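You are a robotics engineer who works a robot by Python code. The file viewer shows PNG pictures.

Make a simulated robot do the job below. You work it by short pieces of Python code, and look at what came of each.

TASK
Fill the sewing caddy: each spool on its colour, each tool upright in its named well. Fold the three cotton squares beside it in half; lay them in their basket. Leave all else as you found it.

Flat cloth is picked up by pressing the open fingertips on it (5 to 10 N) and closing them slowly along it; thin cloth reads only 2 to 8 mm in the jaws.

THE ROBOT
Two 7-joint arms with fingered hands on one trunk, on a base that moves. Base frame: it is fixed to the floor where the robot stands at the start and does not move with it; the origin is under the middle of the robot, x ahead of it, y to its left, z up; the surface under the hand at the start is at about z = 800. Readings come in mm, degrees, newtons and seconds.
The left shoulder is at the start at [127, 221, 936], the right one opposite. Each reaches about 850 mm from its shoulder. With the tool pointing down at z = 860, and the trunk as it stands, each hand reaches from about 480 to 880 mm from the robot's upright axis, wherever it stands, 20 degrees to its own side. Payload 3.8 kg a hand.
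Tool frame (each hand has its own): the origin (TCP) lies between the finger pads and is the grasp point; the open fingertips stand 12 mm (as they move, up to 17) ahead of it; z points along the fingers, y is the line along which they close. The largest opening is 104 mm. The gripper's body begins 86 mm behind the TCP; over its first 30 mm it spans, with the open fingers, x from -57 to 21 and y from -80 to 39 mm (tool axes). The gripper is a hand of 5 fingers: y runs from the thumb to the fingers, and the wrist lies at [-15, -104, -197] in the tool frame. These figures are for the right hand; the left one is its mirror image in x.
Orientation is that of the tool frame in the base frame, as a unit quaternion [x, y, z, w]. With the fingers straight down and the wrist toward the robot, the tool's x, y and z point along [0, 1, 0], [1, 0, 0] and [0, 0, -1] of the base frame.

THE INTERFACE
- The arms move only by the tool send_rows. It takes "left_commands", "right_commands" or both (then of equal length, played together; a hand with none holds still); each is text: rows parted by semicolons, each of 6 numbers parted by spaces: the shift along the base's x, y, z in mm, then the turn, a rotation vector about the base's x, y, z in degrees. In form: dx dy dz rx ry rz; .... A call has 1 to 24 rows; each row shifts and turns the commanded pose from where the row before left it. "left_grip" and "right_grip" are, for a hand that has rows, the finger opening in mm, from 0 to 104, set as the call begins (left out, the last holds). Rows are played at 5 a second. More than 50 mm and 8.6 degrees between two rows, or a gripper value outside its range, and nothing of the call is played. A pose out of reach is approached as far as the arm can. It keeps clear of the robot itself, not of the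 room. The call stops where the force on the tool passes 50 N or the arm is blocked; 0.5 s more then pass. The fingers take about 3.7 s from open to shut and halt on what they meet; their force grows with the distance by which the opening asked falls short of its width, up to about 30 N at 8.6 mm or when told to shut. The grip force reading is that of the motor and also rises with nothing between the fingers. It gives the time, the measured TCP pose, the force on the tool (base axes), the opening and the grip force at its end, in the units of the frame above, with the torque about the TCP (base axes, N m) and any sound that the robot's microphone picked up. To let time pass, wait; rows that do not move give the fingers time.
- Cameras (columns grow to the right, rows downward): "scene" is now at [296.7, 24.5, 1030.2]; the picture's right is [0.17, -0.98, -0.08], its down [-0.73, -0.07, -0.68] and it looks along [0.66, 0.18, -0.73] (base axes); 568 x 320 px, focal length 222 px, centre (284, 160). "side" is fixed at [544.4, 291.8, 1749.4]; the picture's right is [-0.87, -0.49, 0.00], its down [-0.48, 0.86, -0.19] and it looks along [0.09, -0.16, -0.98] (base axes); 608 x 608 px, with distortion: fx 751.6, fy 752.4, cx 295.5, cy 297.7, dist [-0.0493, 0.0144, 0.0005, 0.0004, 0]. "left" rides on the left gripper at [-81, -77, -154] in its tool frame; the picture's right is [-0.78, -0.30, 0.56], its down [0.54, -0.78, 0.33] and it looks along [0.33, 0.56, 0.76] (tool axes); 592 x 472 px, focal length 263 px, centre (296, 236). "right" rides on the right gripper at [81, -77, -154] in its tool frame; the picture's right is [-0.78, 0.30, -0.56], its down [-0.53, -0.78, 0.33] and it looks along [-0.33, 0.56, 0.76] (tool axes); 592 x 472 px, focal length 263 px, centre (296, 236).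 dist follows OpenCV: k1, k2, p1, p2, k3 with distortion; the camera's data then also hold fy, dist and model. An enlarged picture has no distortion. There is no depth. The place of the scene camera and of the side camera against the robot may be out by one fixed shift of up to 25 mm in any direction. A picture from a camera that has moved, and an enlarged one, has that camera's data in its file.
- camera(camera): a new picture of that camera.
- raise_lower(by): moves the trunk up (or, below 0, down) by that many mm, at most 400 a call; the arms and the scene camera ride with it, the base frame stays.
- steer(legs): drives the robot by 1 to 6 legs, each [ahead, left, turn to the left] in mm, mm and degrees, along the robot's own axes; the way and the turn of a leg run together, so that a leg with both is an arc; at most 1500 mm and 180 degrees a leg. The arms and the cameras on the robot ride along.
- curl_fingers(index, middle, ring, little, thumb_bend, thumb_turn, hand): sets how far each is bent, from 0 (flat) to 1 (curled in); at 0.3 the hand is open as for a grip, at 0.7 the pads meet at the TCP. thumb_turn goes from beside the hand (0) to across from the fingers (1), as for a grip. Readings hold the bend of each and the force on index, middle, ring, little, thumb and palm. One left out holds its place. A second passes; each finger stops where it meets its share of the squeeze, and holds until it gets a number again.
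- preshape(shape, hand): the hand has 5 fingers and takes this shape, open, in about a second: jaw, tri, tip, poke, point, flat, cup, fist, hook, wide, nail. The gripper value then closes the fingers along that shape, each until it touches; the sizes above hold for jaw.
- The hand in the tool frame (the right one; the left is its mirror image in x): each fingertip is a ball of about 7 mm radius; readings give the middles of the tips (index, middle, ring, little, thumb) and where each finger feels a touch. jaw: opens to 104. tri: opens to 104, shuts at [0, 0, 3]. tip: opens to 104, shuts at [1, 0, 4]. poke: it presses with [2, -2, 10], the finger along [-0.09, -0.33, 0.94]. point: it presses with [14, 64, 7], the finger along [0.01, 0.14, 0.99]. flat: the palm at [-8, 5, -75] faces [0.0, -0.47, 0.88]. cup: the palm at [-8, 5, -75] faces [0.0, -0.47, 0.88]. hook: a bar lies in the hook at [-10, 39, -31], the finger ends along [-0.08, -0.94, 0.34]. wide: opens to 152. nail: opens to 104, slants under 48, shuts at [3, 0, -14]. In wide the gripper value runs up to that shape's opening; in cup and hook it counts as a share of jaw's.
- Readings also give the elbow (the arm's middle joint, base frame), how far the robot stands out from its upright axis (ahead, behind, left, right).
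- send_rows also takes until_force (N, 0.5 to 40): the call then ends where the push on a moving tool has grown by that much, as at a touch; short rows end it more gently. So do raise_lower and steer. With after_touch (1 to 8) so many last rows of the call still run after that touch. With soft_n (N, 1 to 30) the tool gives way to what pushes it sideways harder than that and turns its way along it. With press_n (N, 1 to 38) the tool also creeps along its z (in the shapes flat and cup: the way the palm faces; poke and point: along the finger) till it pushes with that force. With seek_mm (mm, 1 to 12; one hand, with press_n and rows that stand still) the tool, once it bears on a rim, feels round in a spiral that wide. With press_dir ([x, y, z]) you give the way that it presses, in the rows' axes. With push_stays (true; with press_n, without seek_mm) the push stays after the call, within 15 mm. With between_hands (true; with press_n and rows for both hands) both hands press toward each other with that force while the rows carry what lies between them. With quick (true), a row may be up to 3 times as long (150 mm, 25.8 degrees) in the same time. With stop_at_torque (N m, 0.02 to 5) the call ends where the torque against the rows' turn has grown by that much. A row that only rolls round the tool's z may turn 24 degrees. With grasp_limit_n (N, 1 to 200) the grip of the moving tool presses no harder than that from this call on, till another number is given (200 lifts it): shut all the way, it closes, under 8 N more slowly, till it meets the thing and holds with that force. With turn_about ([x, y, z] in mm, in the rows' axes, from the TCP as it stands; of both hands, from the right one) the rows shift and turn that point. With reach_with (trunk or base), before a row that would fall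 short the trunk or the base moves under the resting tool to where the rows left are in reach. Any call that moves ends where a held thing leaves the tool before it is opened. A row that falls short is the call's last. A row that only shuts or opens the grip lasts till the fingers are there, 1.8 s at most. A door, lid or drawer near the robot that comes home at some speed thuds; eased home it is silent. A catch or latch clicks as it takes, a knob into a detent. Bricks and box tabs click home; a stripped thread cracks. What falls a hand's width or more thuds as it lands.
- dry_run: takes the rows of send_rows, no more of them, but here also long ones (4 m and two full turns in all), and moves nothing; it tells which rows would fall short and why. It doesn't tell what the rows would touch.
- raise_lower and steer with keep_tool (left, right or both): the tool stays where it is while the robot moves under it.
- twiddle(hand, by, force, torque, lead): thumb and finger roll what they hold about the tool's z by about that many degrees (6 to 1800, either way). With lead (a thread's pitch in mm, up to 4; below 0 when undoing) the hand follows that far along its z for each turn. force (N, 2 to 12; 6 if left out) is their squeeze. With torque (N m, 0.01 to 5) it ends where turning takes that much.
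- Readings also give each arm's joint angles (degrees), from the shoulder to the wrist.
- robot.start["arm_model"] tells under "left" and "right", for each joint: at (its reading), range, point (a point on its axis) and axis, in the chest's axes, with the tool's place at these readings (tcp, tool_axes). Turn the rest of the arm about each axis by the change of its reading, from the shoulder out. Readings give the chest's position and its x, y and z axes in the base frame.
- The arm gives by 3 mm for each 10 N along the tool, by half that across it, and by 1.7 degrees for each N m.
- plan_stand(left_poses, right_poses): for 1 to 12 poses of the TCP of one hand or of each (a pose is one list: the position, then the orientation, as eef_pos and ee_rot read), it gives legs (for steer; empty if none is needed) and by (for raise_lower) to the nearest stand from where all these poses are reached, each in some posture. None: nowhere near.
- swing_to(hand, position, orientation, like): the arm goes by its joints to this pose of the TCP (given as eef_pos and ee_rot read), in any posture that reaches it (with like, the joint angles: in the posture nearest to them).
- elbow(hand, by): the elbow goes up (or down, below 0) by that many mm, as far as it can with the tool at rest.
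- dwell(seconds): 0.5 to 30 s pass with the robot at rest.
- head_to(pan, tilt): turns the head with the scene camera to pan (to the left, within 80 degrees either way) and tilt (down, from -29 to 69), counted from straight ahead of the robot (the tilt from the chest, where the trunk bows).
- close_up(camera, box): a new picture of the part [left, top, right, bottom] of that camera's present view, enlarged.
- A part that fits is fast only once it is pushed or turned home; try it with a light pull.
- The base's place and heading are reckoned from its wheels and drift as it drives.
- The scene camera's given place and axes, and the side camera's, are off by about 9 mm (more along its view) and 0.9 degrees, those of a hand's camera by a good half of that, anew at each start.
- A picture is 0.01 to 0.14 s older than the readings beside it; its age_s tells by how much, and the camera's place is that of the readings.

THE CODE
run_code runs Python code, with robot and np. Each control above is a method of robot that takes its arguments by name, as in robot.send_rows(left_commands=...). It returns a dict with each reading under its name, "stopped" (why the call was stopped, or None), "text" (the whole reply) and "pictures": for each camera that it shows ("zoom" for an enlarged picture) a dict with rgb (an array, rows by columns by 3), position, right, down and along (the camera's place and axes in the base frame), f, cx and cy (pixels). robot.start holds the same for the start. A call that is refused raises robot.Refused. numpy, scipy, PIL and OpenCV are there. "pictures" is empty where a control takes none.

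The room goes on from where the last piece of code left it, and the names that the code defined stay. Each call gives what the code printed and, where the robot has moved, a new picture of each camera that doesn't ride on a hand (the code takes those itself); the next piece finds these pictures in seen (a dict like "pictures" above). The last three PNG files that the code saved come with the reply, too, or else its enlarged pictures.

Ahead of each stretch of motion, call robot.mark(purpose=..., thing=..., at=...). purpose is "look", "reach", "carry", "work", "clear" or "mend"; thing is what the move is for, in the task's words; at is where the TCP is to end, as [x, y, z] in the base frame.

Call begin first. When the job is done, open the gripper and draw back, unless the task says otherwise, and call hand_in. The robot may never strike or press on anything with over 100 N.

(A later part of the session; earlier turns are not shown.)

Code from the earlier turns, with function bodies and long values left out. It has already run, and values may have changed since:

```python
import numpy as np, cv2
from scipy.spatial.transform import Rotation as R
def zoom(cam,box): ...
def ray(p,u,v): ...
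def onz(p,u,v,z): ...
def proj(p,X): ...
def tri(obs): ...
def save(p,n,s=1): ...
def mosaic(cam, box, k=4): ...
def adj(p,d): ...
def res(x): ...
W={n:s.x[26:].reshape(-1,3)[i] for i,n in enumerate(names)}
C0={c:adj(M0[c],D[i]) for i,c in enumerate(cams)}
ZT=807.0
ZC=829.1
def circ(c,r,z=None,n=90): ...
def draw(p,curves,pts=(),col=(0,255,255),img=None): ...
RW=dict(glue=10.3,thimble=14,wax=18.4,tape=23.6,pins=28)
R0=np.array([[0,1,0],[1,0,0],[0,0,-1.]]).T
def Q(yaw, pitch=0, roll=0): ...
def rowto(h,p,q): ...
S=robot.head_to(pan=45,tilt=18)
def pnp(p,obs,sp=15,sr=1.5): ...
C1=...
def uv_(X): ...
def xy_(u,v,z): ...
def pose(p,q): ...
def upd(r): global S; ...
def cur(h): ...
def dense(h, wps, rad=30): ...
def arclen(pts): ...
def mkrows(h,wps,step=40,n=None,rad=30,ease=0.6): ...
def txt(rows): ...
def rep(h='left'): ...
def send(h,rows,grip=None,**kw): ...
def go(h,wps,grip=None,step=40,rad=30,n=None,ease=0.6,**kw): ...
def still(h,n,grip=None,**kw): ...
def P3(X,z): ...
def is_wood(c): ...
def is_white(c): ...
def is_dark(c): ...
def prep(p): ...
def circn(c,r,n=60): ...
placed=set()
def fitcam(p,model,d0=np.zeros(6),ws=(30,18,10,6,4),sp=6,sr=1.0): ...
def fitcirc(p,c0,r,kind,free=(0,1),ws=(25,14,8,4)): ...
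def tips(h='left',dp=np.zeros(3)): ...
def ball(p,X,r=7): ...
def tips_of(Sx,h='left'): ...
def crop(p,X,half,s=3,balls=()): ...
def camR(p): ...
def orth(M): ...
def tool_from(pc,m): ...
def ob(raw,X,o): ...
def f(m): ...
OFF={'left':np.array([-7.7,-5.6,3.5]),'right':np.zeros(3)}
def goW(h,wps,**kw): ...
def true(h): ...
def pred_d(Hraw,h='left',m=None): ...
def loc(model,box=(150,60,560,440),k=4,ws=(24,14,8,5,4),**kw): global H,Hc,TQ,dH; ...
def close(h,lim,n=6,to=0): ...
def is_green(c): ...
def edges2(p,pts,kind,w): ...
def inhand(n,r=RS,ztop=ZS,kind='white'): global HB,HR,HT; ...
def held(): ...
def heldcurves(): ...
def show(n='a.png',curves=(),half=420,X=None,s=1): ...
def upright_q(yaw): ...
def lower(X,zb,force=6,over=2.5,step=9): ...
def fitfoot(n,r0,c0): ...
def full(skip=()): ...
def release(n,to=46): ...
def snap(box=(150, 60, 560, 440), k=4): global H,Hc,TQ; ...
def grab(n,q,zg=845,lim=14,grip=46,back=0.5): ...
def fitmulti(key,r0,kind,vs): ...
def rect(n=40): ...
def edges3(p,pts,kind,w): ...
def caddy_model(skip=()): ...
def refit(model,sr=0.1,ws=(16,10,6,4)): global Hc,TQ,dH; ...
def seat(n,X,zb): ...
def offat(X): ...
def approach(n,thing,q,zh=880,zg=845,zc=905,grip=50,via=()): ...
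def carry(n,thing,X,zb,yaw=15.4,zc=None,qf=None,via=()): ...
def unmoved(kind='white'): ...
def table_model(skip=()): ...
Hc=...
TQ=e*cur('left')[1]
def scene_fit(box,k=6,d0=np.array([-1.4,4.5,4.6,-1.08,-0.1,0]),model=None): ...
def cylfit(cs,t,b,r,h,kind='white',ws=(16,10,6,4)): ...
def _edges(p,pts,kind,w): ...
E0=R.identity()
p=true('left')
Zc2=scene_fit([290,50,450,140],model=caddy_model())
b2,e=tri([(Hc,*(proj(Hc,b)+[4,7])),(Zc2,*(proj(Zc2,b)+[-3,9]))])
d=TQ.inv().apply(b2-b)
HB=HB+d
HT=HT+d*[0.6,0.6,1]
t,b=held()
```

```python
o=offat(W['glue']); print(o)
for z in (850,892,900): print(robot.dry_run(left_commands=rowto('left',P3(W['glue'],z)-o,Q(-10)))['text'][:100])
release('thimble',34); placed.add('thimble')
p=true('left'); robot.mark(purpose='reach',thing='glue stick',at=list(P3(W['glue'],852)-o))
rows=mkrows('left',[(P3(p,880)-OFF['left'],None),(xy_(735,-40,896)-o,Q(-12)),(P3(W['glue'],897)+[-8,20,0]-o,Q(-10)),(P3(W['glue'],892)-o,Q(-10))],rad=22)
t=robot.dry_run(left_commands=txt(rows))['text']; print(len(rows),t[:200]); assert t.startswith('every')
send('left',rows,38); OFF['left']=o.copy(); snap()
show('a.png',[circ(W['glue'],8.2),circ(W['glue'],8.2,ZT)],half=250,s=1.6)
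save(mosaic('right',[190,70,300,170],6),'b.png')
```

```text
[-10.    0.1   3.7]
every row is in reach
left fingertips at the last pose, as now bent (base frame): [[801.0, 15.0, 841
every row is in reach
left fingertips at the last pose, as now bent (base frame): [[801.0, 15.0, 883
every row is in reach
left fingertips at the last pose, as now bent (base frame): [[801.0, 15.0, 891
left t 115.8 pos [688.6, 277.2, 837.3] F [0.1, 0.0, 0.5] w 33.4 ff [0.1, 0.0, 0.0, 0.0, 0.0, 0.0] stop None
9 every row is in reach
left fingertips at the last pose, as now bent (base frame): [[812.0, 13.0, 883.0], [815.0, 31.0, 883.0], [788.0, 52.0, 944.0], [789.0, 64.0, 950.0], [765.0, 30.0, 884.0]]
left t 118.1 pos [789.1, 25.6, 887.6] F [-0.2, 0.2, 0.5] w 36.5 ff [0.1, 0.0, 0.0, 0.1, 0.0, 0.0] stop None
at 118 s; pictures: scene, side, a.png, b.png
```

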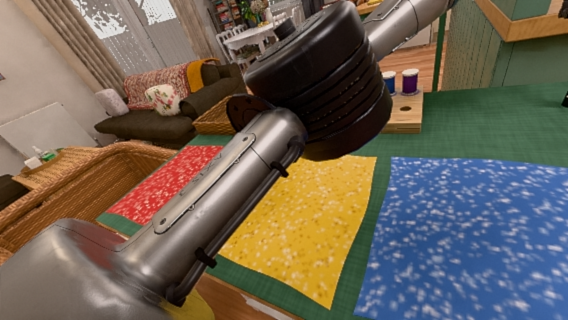

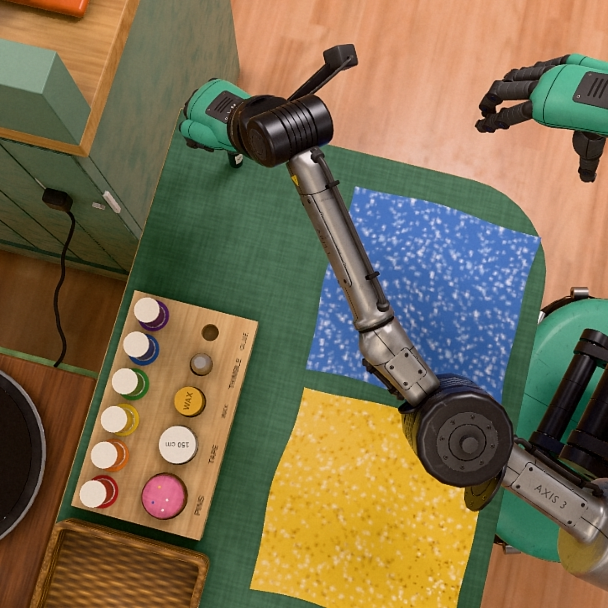

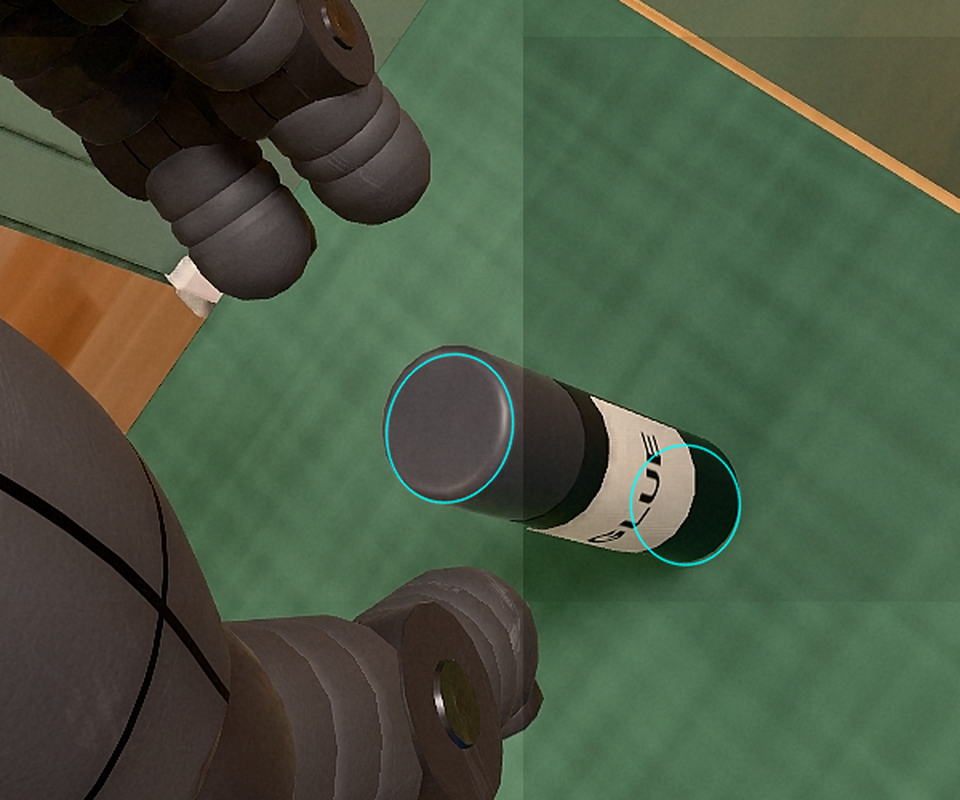

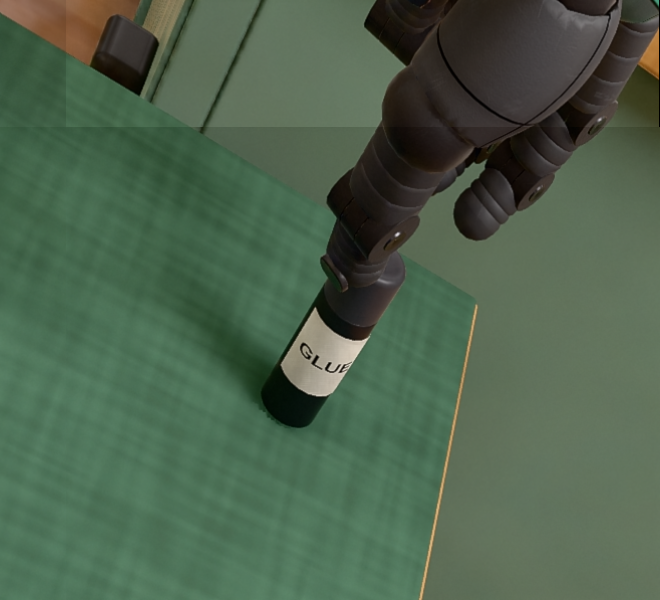

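```python
OFF['left']=OFF['left']+[-0.6,0,0]
grab('glue',Q(-10),zg=849,grip=34,back=-0.5,lim=12)
snap(); HR=8.5; p=true('left'); t=P3(W['glue'],871.5); b=P3(t,ZT); HB=TQ.inv().apply(b-p); HT=TQ.inv().apply(t-p)
show('a.png',heldcurves(),half=250,s=1.6)
save(mosaic('right',[190,70,300,170],6),'b.png')
```

```text
left t 119.1 pos [792.0, 25.9, 845.1] F [0.4, -0.5, 0.3] w 35.4 ff [0.0, 0.0, 0.0, 0.0, 0.1, 0.0] stop None
left t 121.2 pos [791.9, 25.8, 845.2] F [0.1, -0.4, 1.0] w 10.6 ff [2.6, 3.0, 0.0, 0.0, 6.1, 0.0] stop None
[[-9.2, 7.9, 3.5], [8.3, 10.0, 4.6], [24.0, -7.0, -59.5], [35.7, -7.1, -66.1], [0.8, -15.8, 2.1]]
at 121 s; pictures: scene, side, a.png, b.png
```

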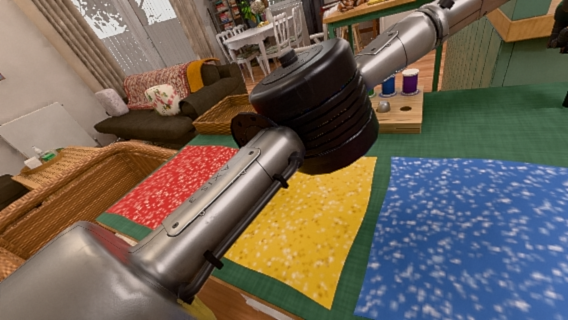

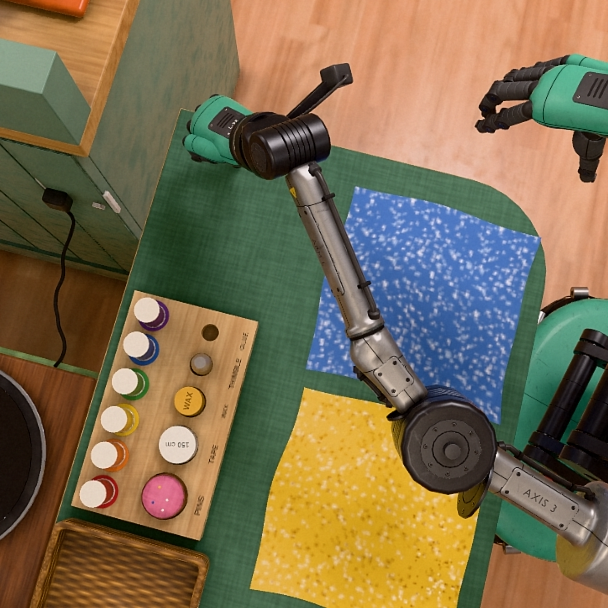

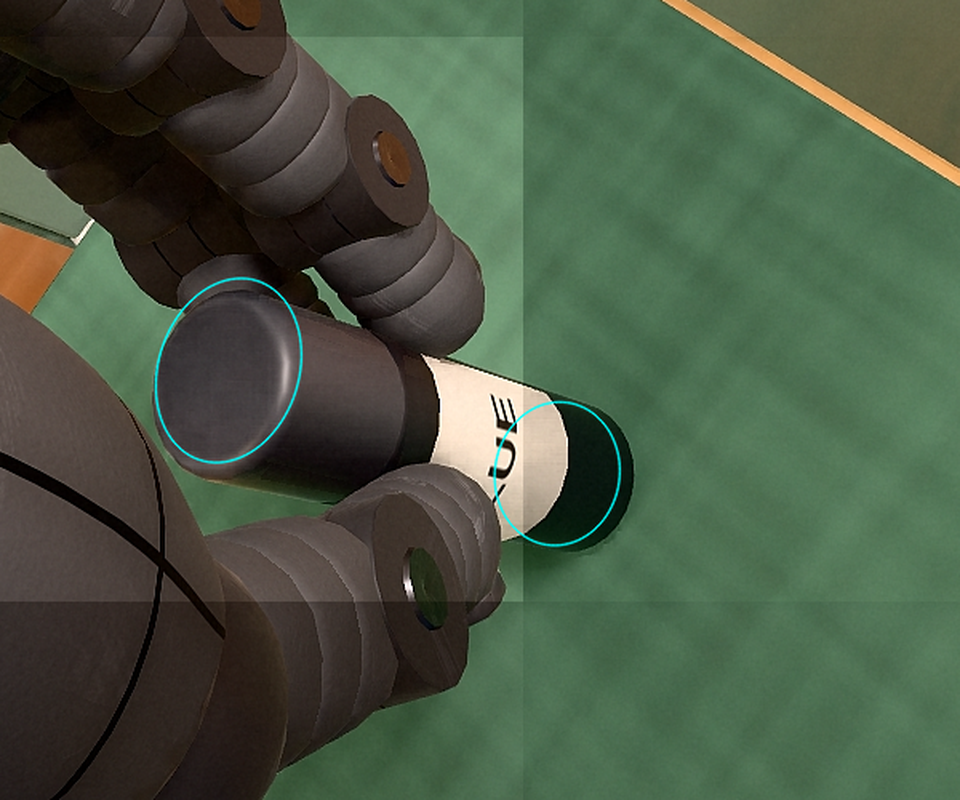

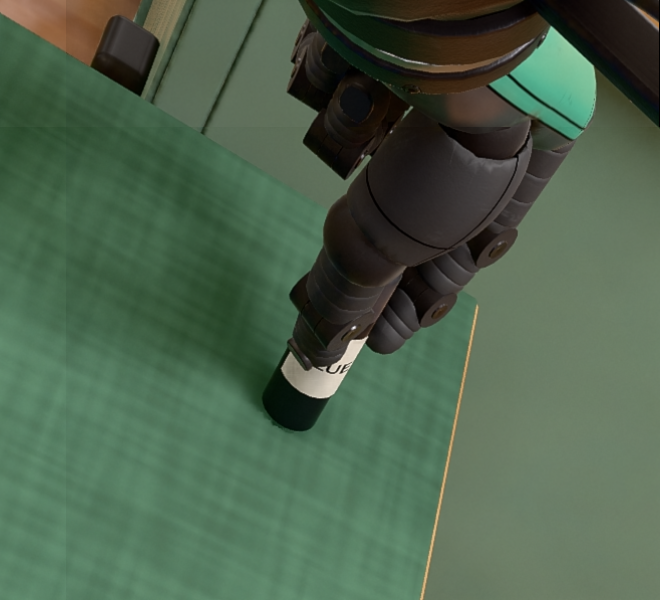

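```python
b2=onz(Hc,*(proj(Hc,b)+np.array([14,4])/1.6),ZT); t2=onz(Hc,*(proj(Hc,t)+np.array([-2,12])/1.6),871.5); print(t2,b2)
HB=TQ.inv().apply(b2-p); HT=TQ.inv().apply(t2-p)
carry('glue','glue stick',W['w_glue'],ZC+8,yaw=-10,zc=888,via=[(xy_(732,-30,895),None)])
show('b.png',heldcurves()+[circ(W['w_glue'],RW['glue'])],half=250,s=1.6)
Zc2=scene_fit([290,40,450,140],model=caddy_model()); save(draw(Zc2,heldcurves()+[circ(W['w_glue'],RW['glue'])]),'c.png')
```

```text
[779.3  27.  871.5] [778.7  25.  807. ]
left t 123.5 pos [702.9, 240.2, 873.7] F [0.4, 0.2, 0.4] w 9.9 ff [0.1, 7.8, 0.0, 0.0, 8.1, 0.0] stop None
fitcam d [1.54, -0.1, -5.57, 0.3, -0.27, -0.04] n 183 inl 168 med 0.47
offset [-8.3 -3.1  4.4] rot [0.19, 0.35, 0.29] true [694.6 237.1 878.1]
held (array([692.5, 237.5, 900.7]), array([692.1, 237.5, 836.2])) target [691.2 236.4 829.1]
fitcam d [-1.18, 5.0, 7.66, -1.15, 0.22, -0.08] n 320 inl 295 med 0.48
at 123 s; pictures: scene, side, b.png, c.png
```

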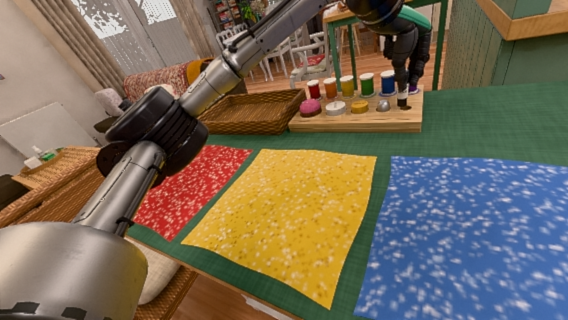

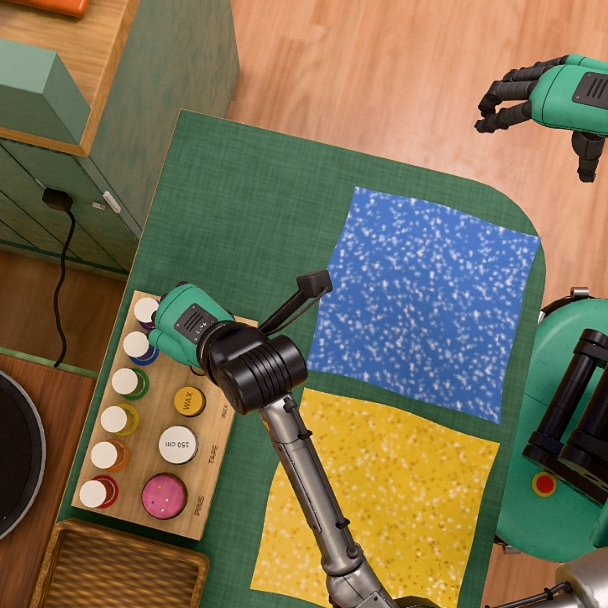

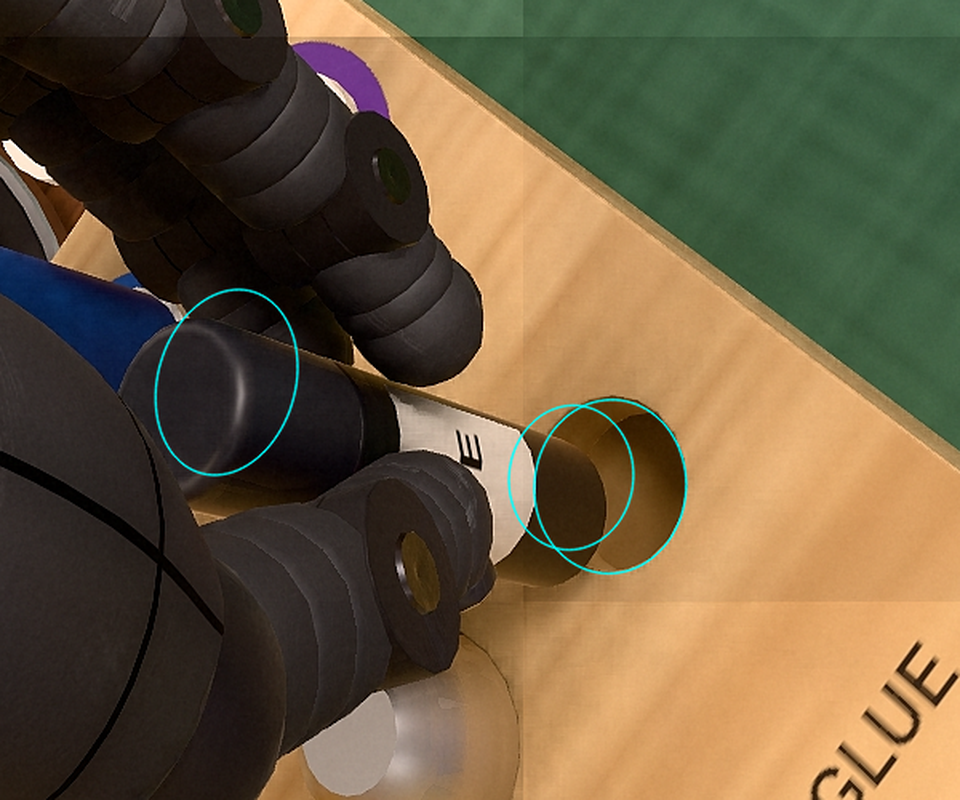

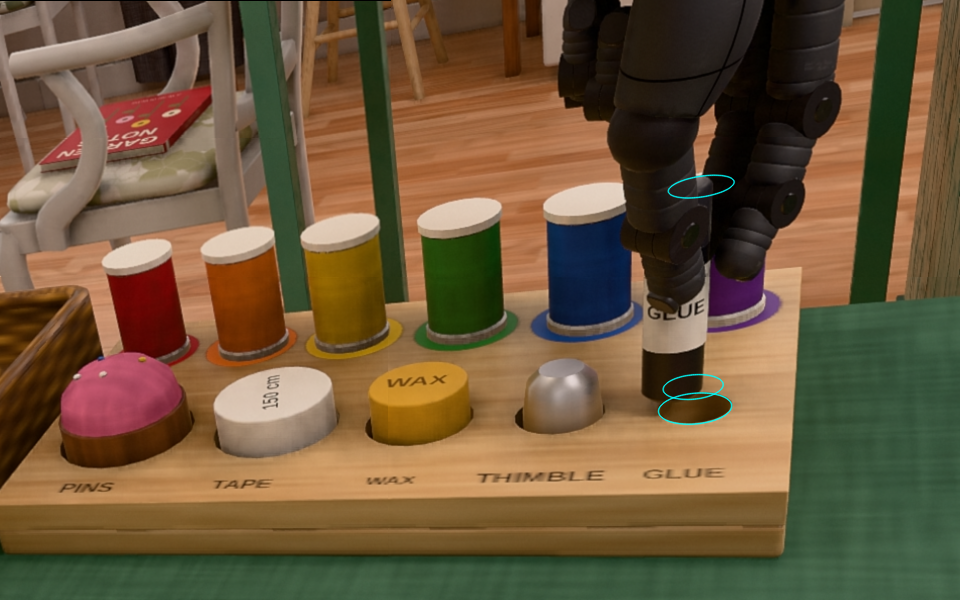

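```python
t,b=held()
b2,e=tri([(Hc,*(proj(Hc,b)+np.array([-28,36])/1.6)),(Zc2,*(proj(Zc2,b)+[-21,2]))]); t2,e2=tri([(Hc,*(proj(Hc,t)+np.array([-46,28])/1.6)),(Zc2,*(proj(Zc2,t)+[-21,2]))]); print(b2,e,t2,e2)
p=true('left'); HB=TQ.inv().apply(b2-p); HT=TQ.inv().apply(t2-p); print(HT,HB,S['left_fingertips'],S['left_touch'])
snap0=Hc
z=mosaic('left',[250,240,400,350],6); zc=dict(Hc,**{k:z[k] for k in('rgb','f','cx','cy')}); zc.pop('sm',None)
save(draw(zc,heldcurves()),'a.png'); save(draw(Zc2,heldcurves())[150:450,580:800],'b.png',2.5)
```

```text
[691.2 243.3 835.5] [0.11896130002869305, 0.11896130002876726] [694.5 243.9 899.5] [0.010131828062440942, 0.010131828062494332]
[  7.5  -1.2 -21.2] [ 4.1 -4.4 42.8] [[-8.6, 5.8, 3.3], [8.3, 10.0, 4.6], [24.5, -5.2, -66.3], [36.2, -4.7, -71.6], [-0.2, -15.4, 2.4]] [None, [8.5, 6.9, 4.3], None, None, [2.3, -10.4, 2.5]]
at 123 s; pictures: a.png, b.png
```

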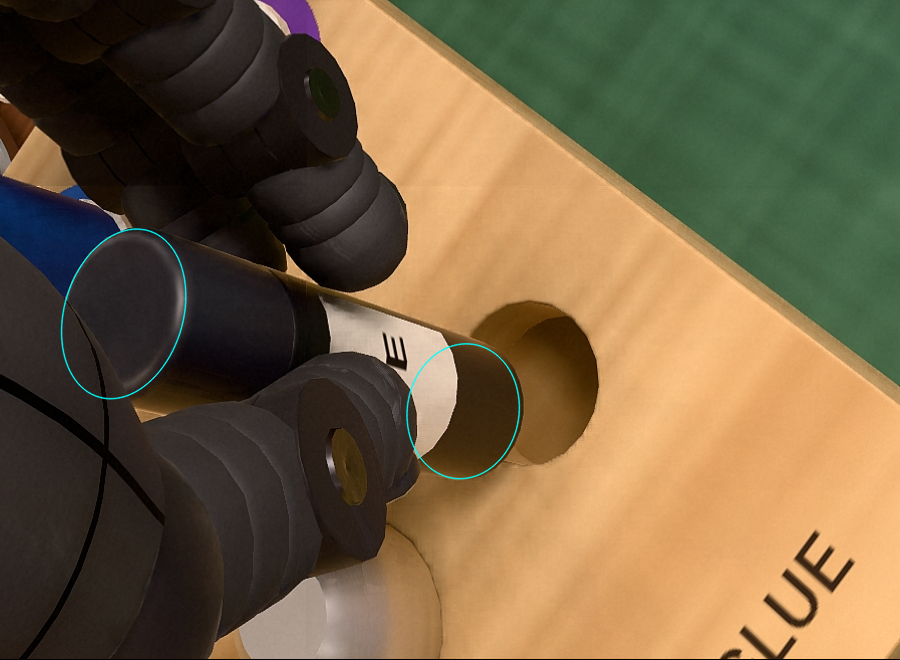

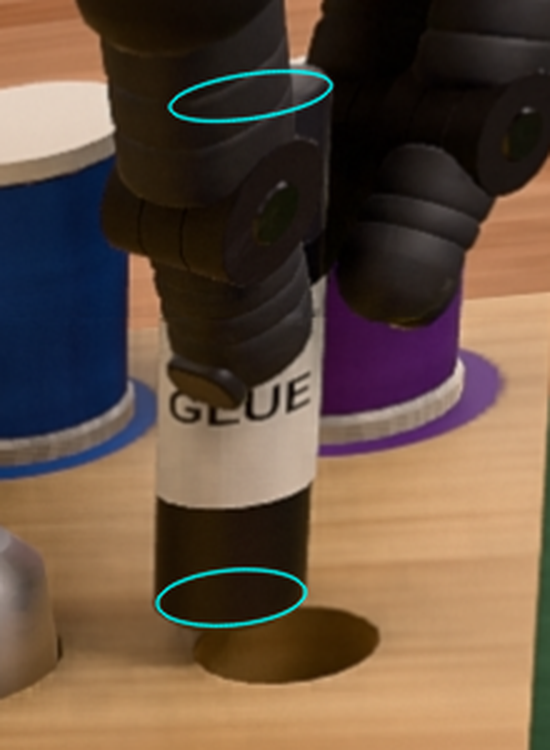

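```python
t,b=held(); ax=(t-b)/np.linalg.norm(t-b); rr=R.align_vectors([[0,0,1]],[ax])[0]; p=true('left')
b_new=p+rr.apply(b-p); d=P3(W['w_glue'],b[2]-1.5)-b_new; rv=np.degrees(rr.as_rotvec()); print(d,rv)
dz=(ZC-12)-(b[2]-1.5)
rows=[np.r_[d/2,rv/2]]*2+[np.r_[0,0,dz/3,0,0,0]]*3
send('left',np.array(rows),until_force=3.5); print(S['left_touch'])
loc(caddy_model()); print(held()); show('a.png',heldcurves(),half=250,s=1.5)
Zc2=scene_fit([290,40,450,140],model=caddy_model()); save(draw(Zc2,heldcurves()),'b.png')
```

```text
[-2.2 -7.4 -1.4] [ 0.5 -2.9  0. ]
left t 125.0 pos [700.1, 232.8, 857.4] F [0.1, -0.2, 2.0] w 8.8 ff [0.1, 4.8, 0.1, 0.1, 4.7, 0.1] stop None
[None, [8.3, 6.6, 4.1], None, None, [3.1, -11.3, 3.1]]
fitcam d [2.98, 0.25, -3.24, 0.17, 0.02, -0.07] n 151 inl 138 med 0.45
offset [-8.3 -3.3  5.4] rot [0.04, 0.62, 0.38] true [691.8 229.5 862.8]
(array([690.7, 236.2, 884.2]), array([690.4, 235.9, 820. ]))
fitcam d [-0.97, 4.68, 7.55, -1.17, 0.2, -0.05] n 289 inl 256 med 0.47
at 125 s; pictures: scene, side, a.png, b.png
```

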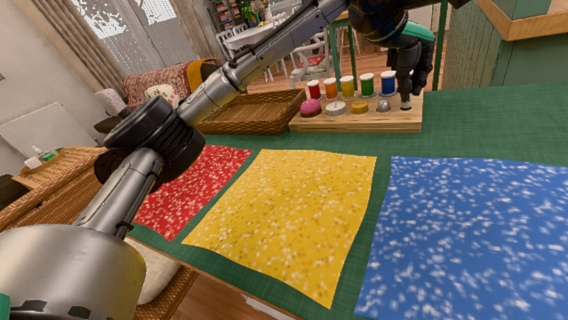

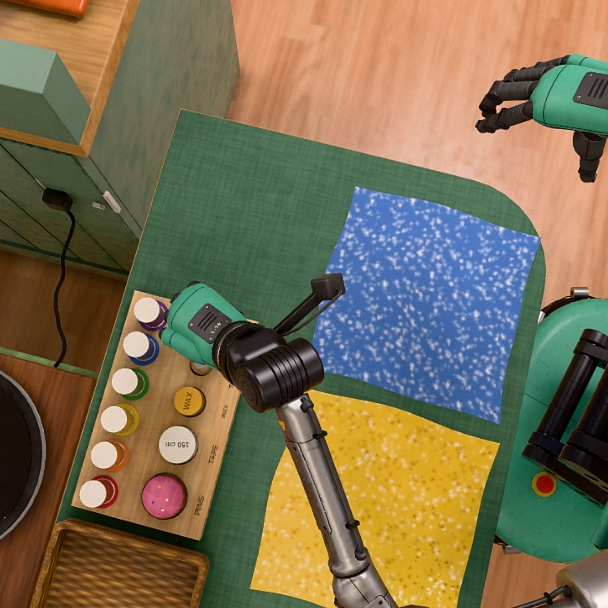

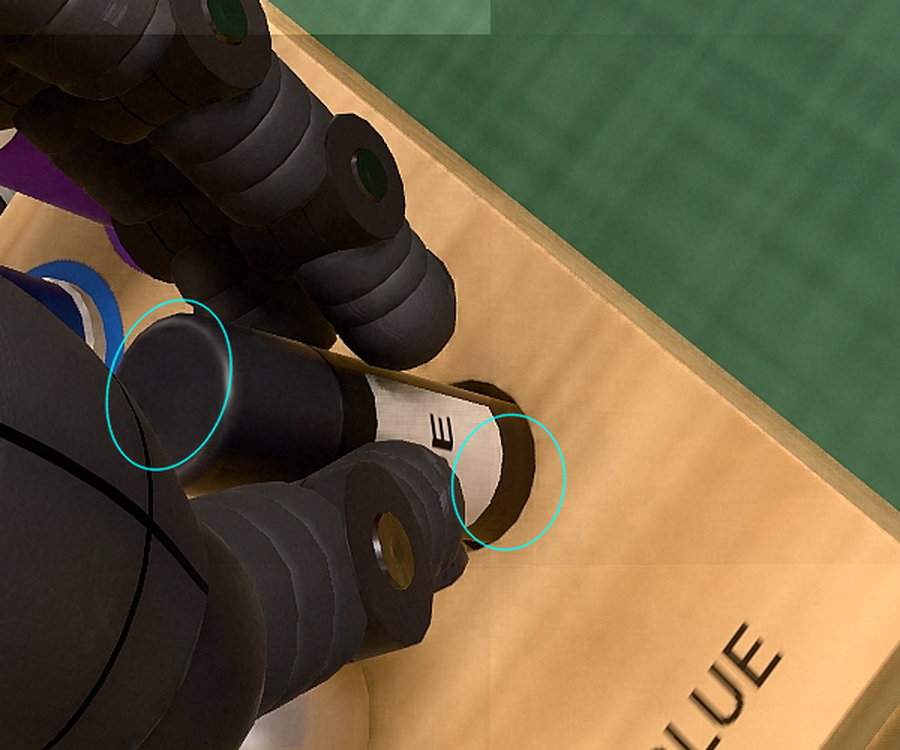

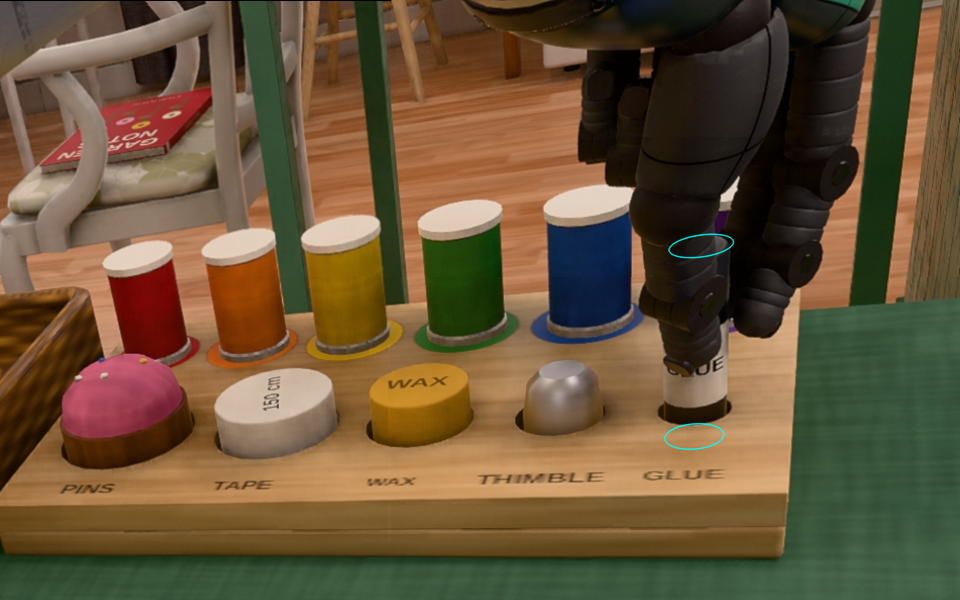

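```python
for n,px,zs in [('cush front',(370,790),(420,480)),('cush left',(220,710),(420,480)),('cush right',(465,690),(420,480)),('seat front R',(435,830),(380,440)),('seat R',(515,715),(380,440)),('arm end',(215,760),(600,680)),('back top',(320,368),(700,800)),('white rail',(640,770),(650,750))]:
    print(n,[uv_(onz(C1,*px,z)) for z in zs])
def QL(y=0,p=0): return Q(15.4-y,p)
def QR(y=0,p=0): return Q(15.4+y,p)
def both(vc,u,z,y=20,p=0,hw=98): return pose(xy_(u,vc+hw,z),QL(y,p)),pose(xy_(u,vc-hw,z),QR(y,p))
def ps(lst):
    r=robot.plan_stand(left_poses=[a for a,b in lst],right_poses=[b for a,b in lst]); return r['text'].replace('\n',' ')
def foldposes(vc): return [both(vc,590,815),both(vc,480,930,p=15),both(vc,370,825,p=25)]
def layposes(): return [both(442,700,990,p=15),both(442,800,830,p=25)]
print('blue',ps(foldposes(-63))); print('yellow',ps(foldposes(205))); print('red',ps(foldposes(473))); print('basket',ps(layposes()))
print('y+r+basket',ps(foldposes(205)+foldposes(473)+layposes()))
print('all',ps(foldposes(-63)+foldposes(473)+layposes()))
print('blue pick+basket',ps([both(-63,480,815)]+layposes()))
print(S['stands out'],S['chest position'])
```

```text
cush front [array([255.4, 748.1, 420. ]), array([258.2, 680.2, 480. ])]
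cush left [array([ 227.7, 1138.3,  420. ]), array([ 233. , 1033.9,  480. ])]
cush right [array([395.5, 723.1, 420. ]), array([385.1, 657.5, 480. ])]
seat front R [array([259.1, 656.2, 380. ]), array([261.3, 600.3, 440. ])]
seat R [array([402. , 656.5, 380. ]), array([391.7, 600.6, 440. ])]
arm end [array([212.3, 760. , 600. ]), array([224.8, 632. , 680. ])]
back top [array([ 737.7, 1351.3,  700. ]), array([612.4, 983.5, 800. ])]
white rail [array([359.1, 274.5, 650. ]), array([341. , 213.1, 750. ])]
blue legs: [[0.0, 0.0, 15.0]] by: 200.0
yellow legs: [[0.0, 0.0, 30.0]] by: 100.0
red legs: [[0.0, 150.0, 0.0], [0.0, 0.0, 30.0]] by: 100.0
basket legs: [[0.0, 375.0, 0.0]] by: 0.0
y+r+basket legs: None by: None
all legs: None by: None
blue pick+basket legs: [[0.0, 375.0, 0.0]] by: 0.0
[750.0, 320.0, 510.0, 460.0] [89.2, -0.1, 955.9]
at 125 s; pictures: scene, side
```

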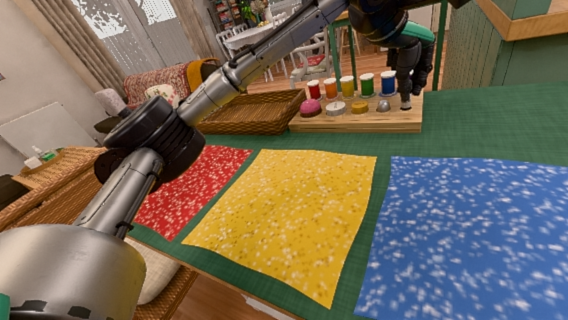

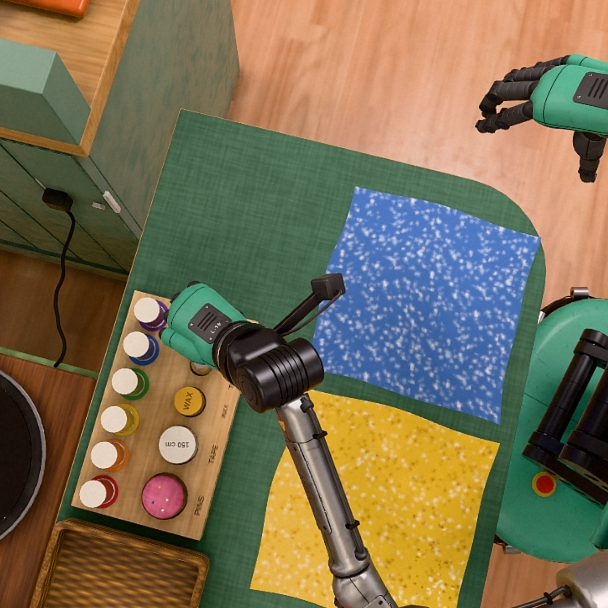

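```python
import time
def base_now():
    b=S['robot x, y, heading']; return np.array([b[0],b[1],0.]),b[2]
def emu(ps_,ub,vb,hb):
    # pose as it would lie for the present base, if the base stood at (ub,vb) with heading hb against the table
    b0,h0=base_now(); b1=xy_(ub,vb,0); rr=R.from_euler('z',h0-(15.4+hb),degrees=True)
    return pose(b0+rr.apply(np.array(ps_[:3])-b1),rr*R.from_quat(ps_[3:]))
def pse(lst,st): return ps([(emu(a,*st),emu(b,*st)) for a,b in lst])
def pick(vc): return [both(vc,480,812,hw=95),both(vc,500,960,hw=95)]
lay=[both(442,660,970,p=15,hw=95),both(442,810,830,p=22,hw=95)]
t0=time.time()
print('blue',ps(pick(-63)),time.time()-t0)
for st in [(0,280,0),(0,280,10),(-30,300,10),(30,280,0),(30,280,10),(-30,330,5)]:
    print(st,pse(pick(205)+pick(473)+lay,st),'|',pse(lay,st),time.time()-t0)
for n,px in dict(NRo=(474,1408),FRo=(48,1292),NRi=(442,1432),FRi=(38,1318)).items(): print(n,uv_(onz(C0['side'],*px,852)))
```

```text
blue legs: [] by: 100.0 0.16573286056518555
(0, 280, 0) legs: [[0.0, 75.0, 0.0]] by: 0.0 | legs: [[75.0, 0.0, 0.0]] by: 0.0 0.5689923763275146
(0, 280, 10) legs: [[0.0, 75.0, 0.0], [0.0, 0.0, -15.0]] by: 0.0 | legs: [[75.0, 0.0, 0.0]] by: 0.0 0.9999101161956787
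(-30, 300, 10) legs: [[75.0, 0.0, 0.0], [0.0, 0.0, -15.0]] by: 100.0 | legs: [[150.0, -75.0, 0.0]] by: 0.0 1.4156074523925781
(30, 280, 0) legs: [[0.0, -75.0, 0.0]] by: 0.0 | legs: [[75.0, 0.0, 0.0]] by: 0.0 1.8352348804473877
(30, 280, 10) legs: [[0.0, 0.0, -15.0]] by: 0.0 | legs: [[75.0, 0.0, 0.0]] by: 0.0 2.2211155891418457
(-30, 330, 5) legs: [[75.0, 0.0, 0.0]] by: 100.0 | legs: [[75.0, 0.0, 0.0]] by: 0.0 2.636549472808838
NRo [659.2 295.4 852. ]
FRo [826.3 294.7 852. ]
NRi [668.5 306.6 852. ]
FRi [827.1 304.7 852. ]
at 125 s; pictures: scene, side
```

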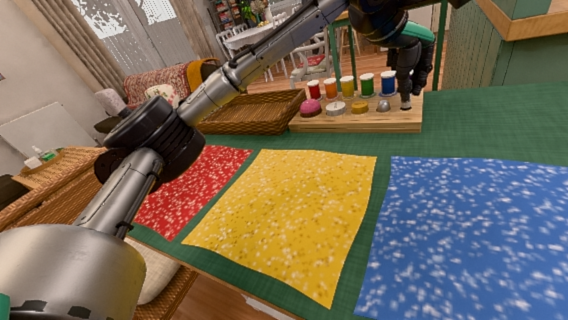

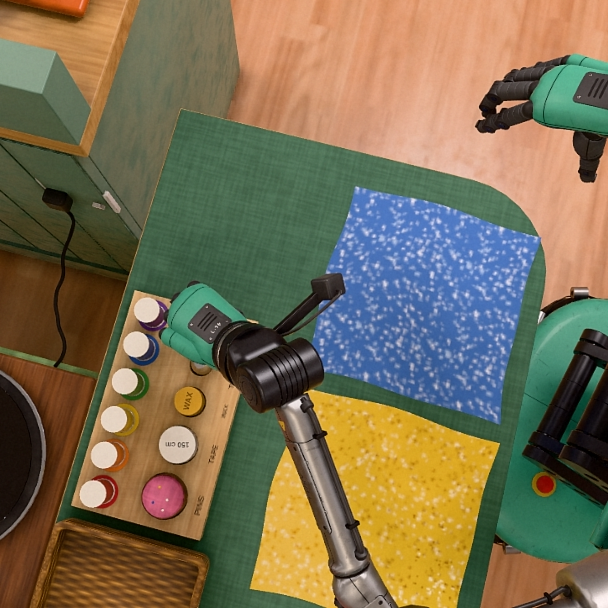

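```python
def seqrows(h,poses):
    p,q=cur(h); rows=[]
    for ps_ in poses:
        p2=np.array(ps_[:3])-OFFN; q2=R.from_quat(ps_[3:]); rows.append(np.r_[p2-p,np.degrees((q2*q.inv()).as_rotvec())]); p,q=p2,q2
    return rows
OFFN=np.array([-7,-3,4.])
def dry(lst,st=None,n=420):
    if st is not None: lst=[(emu(a,*st),emu(b,*st)) for a,b in lst]
    t=robot.dry_run(left_commands=txt(seqrows('left',[a for a,b in lst])),right_commands=txt(seqrows('right',[b for a,b in lst])))['text']
    return ' / '.join(l[:n] for l in t.split('\n') if 'fingertips' not in l)
def both2(vc,u,z,yl,yr,p=0,hw=95): return pose(xy_(u,vc+hw,z),QL(yl,p)),pose(xy_(u,vc-hw,z),QR(yr,p))
for yl,yr in [(20,20),(30,10),(35,0)]:
    print(yl,yr,dry([both2(-63,490,900,yl,yr),both2(-63,480,815,yl,yr),both2(-63,500,960,yl,yr)]))
```

```text
20 20 left hand would fall short: row 2 (row 2: joint 4 at its end (1 is at the shoulder); short by 11.0 mm and 0.0 degrees; another posture of the arm reaches the last pose; with reach_with the robot looks for a place from which the rows are in reach)
30 10 every row is in reach
35 0 every row is in reach
at 125 s; pictures: scene, side
```

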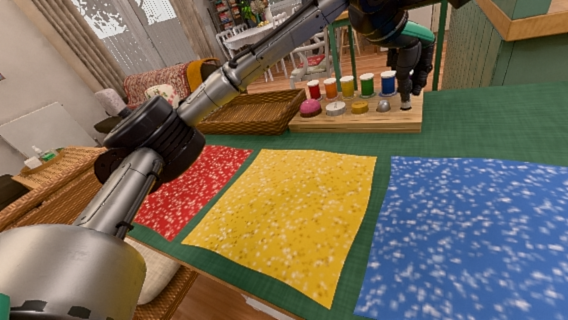

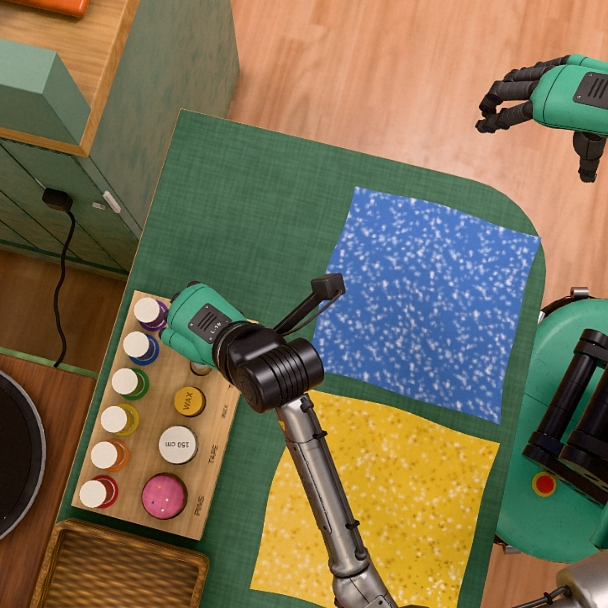

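```python
def short(t):
    import re
    return ' || '.join(re.sub(r'; (another|no clear|the last|it does|with reach).*','',x).replace(' hand would fall short','').replace('(1 is at the shoulder)','') for x in t.split(' / '))
for st in [(0,280,0),(-30,300,10),(-30,350,5),(-60,350,10),(20,300,5)]:
    print(st)
    print('  yellow',short(dry([both2(205,520,900,20,20),both2(205,480,815,20,20),both2(205,500,960,20,20)],st)))
    print('  red',short(dry([both2(473,520,900,20,20),both2(473,480,815,20,20),both2(473,500,960,20,20)],st)))
    for p in (20,30): print('  lay',p,short(dry([both2(442,600,970,20,20,10),both2(442,700,930,20,20,p),both2(442,810,830,20,20,p)],st)))
```

```text
(0, 280, 0)
  yellow every row is in reach
  red every row is in reach
  lay 20 every row is in reach
  lay 30 every row is in reach
(-30, 300, 10)
  yellow every row is in reach
  red every row is in reach
  lay 20 every row is in reach
  lay 30 every row is in reach
(-30, 350, 5)
  yellow every row is in reach
  red every row is in reach
  lay 20 every row is in reach
  lay 30 every row is in reach
(-60, 350, 10)
  yellow every row is in reach
  red every row is in reach
  lay 20 left: row 3 (row 3: the arm is stretched; short by 25.0 mm and 0.0 degrees
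  lay 30 every row is in reach
(20, 300, 5)
  yellow right: row 2 (row 2: joint 4 at its end ; short by 13.0 mm and 0.0 degrees
  red every row is in reach
  lay 20 every row is in reach
  lay 30 every row is in reach
at 125 s; pictures: scene, side
```

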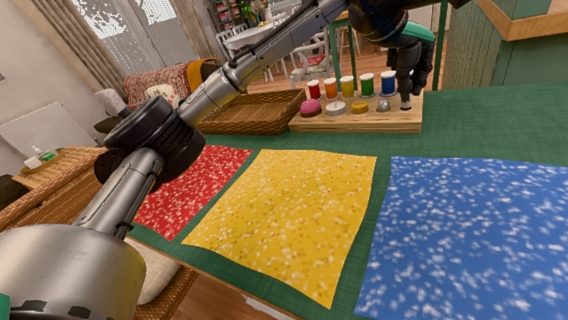

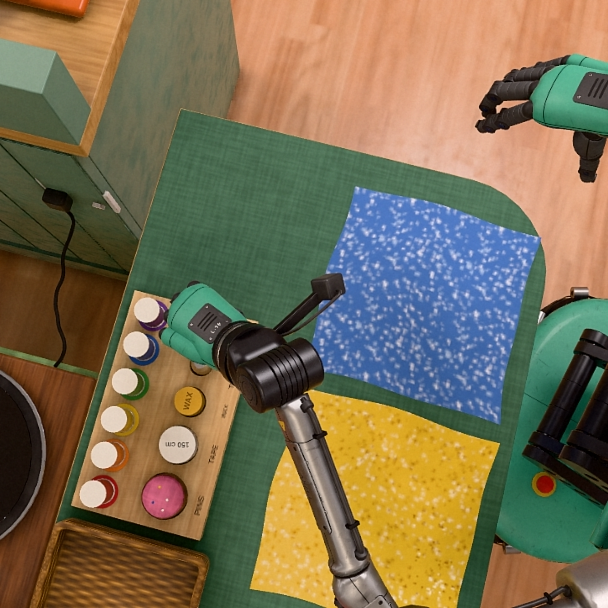

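```python
def QH(s,y,p=0,r=0):
    # s=+1 left, -1 right; y: turned inward; r: leaning outward; p: fingers swung away from the robot
    return R.from_euler('z',15.4,degrees=True)*R.from_euler('y',-p,degrees=True)*R.from_euler('x',-s*r,degrees=True)*R.from_euler('z',-s*y,degrees=True)*R.from_matrix(R0)
print(uv_(QH(1,0,0,10).apply([0,0,-100])),uv_(QH(1,0,10,0).apply([0,0,-100])))
def b3(vc,u,z,y=12,p=0,r=0,hw=101): return pose(xy_(u,vc+hw,z),QH(1,y,p,r)),pose(xy_(u,vc-hw,z),QH(-1,y,p,r))
for y,r in [(12,0),(8,5),(5,8),(16,0)]:
    print(y,r,short(dry([b3(205,520,900,y,0,r),b3(205,480,815,y,0,r),b3(205,500,960,y,0,r)],(-30,300,5))))
for st in [(-25,300,5),(-10,280,-5),(0,260,-10),(-20,250,0),(-50,100,0),(-60,0,0)]:
    print(st,'blue',short(dry([b3(-63,520,900,10,0,5),b3(-63,480,815,10,0,5),b3(-63,500,960,10,0,5)],st)))
```

```text
[-0.  17.4 98.5] [-17.4  -0.   98.5]
12 0 every row is in reach
8 5 every row is in reach
5 8 every row is in reach
16 0 every row is in reach
(-25, 300, 5) blue left: row 1, 3 (row 1: joint 2 at its end ; short by 12.0 mm and 0.0 degrees || right: row 1, 2, 3 (row 1: joint 7 at its end ; short by 57.0 mm and 1.0 degrees
(-10, 280, -5) blue right: row 1, 2, 3 (row 1: joint 7 at its end ; short by 20.0 mm and 1.0 degrees
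(0, 260, -10) blue every row is in reach
(-20, 250, 0) blue right: row 2 (row 2: joint 1, 7 at its end ; short by 24.0 mm and 1.0 degrees
(-50, 100, 0) blue every row is in reach
(-60, 0, 0) blue every row is in reach
at 125 s; pictures: scene, side
```

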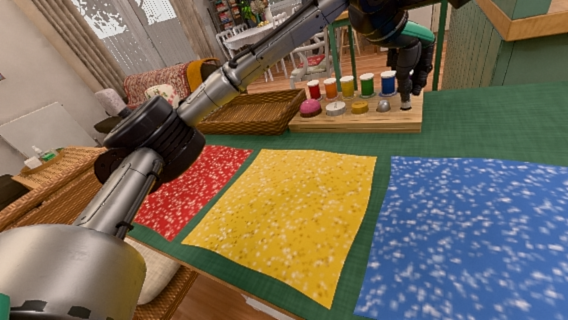

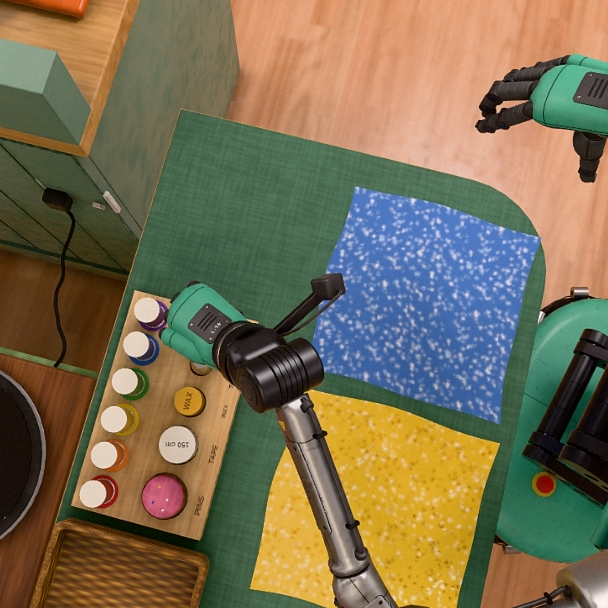

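```python
release('glue stick',36); placed.add('glue')
p=true('left'); tgt=np.array([590,165,935.])
robot.mark(purpose='clear',thing='glue stick',at=list(tgt-OFF['left']))
goW('left',[(P3(p,922),None),(tgt,Q(-10))],rad=20)
z=mosaic('side',[60,280,280,550],4); save(z,'a.png')
z2=mosaic('scene',[270,50,450,150],6); save(z2,'b.png')
```

```text
left t 126.6 pos [700.2, 232.1, 856.3] F [0.0, 0.2, 0.3] w 35.2 ff [0.1, 0.1, 0.0, 0.0, 0.1, 0.0] stop None
left t 128.3 pos [597.7, 169.0, 929.6] F [-0.1, -0.3, 0.6] w 35.2 ff [0.0, 0.1, 0.1, 0.0, 0.1, 0.1] stop None
at 128 s; pictures: scene, side, a.png, b.png
```

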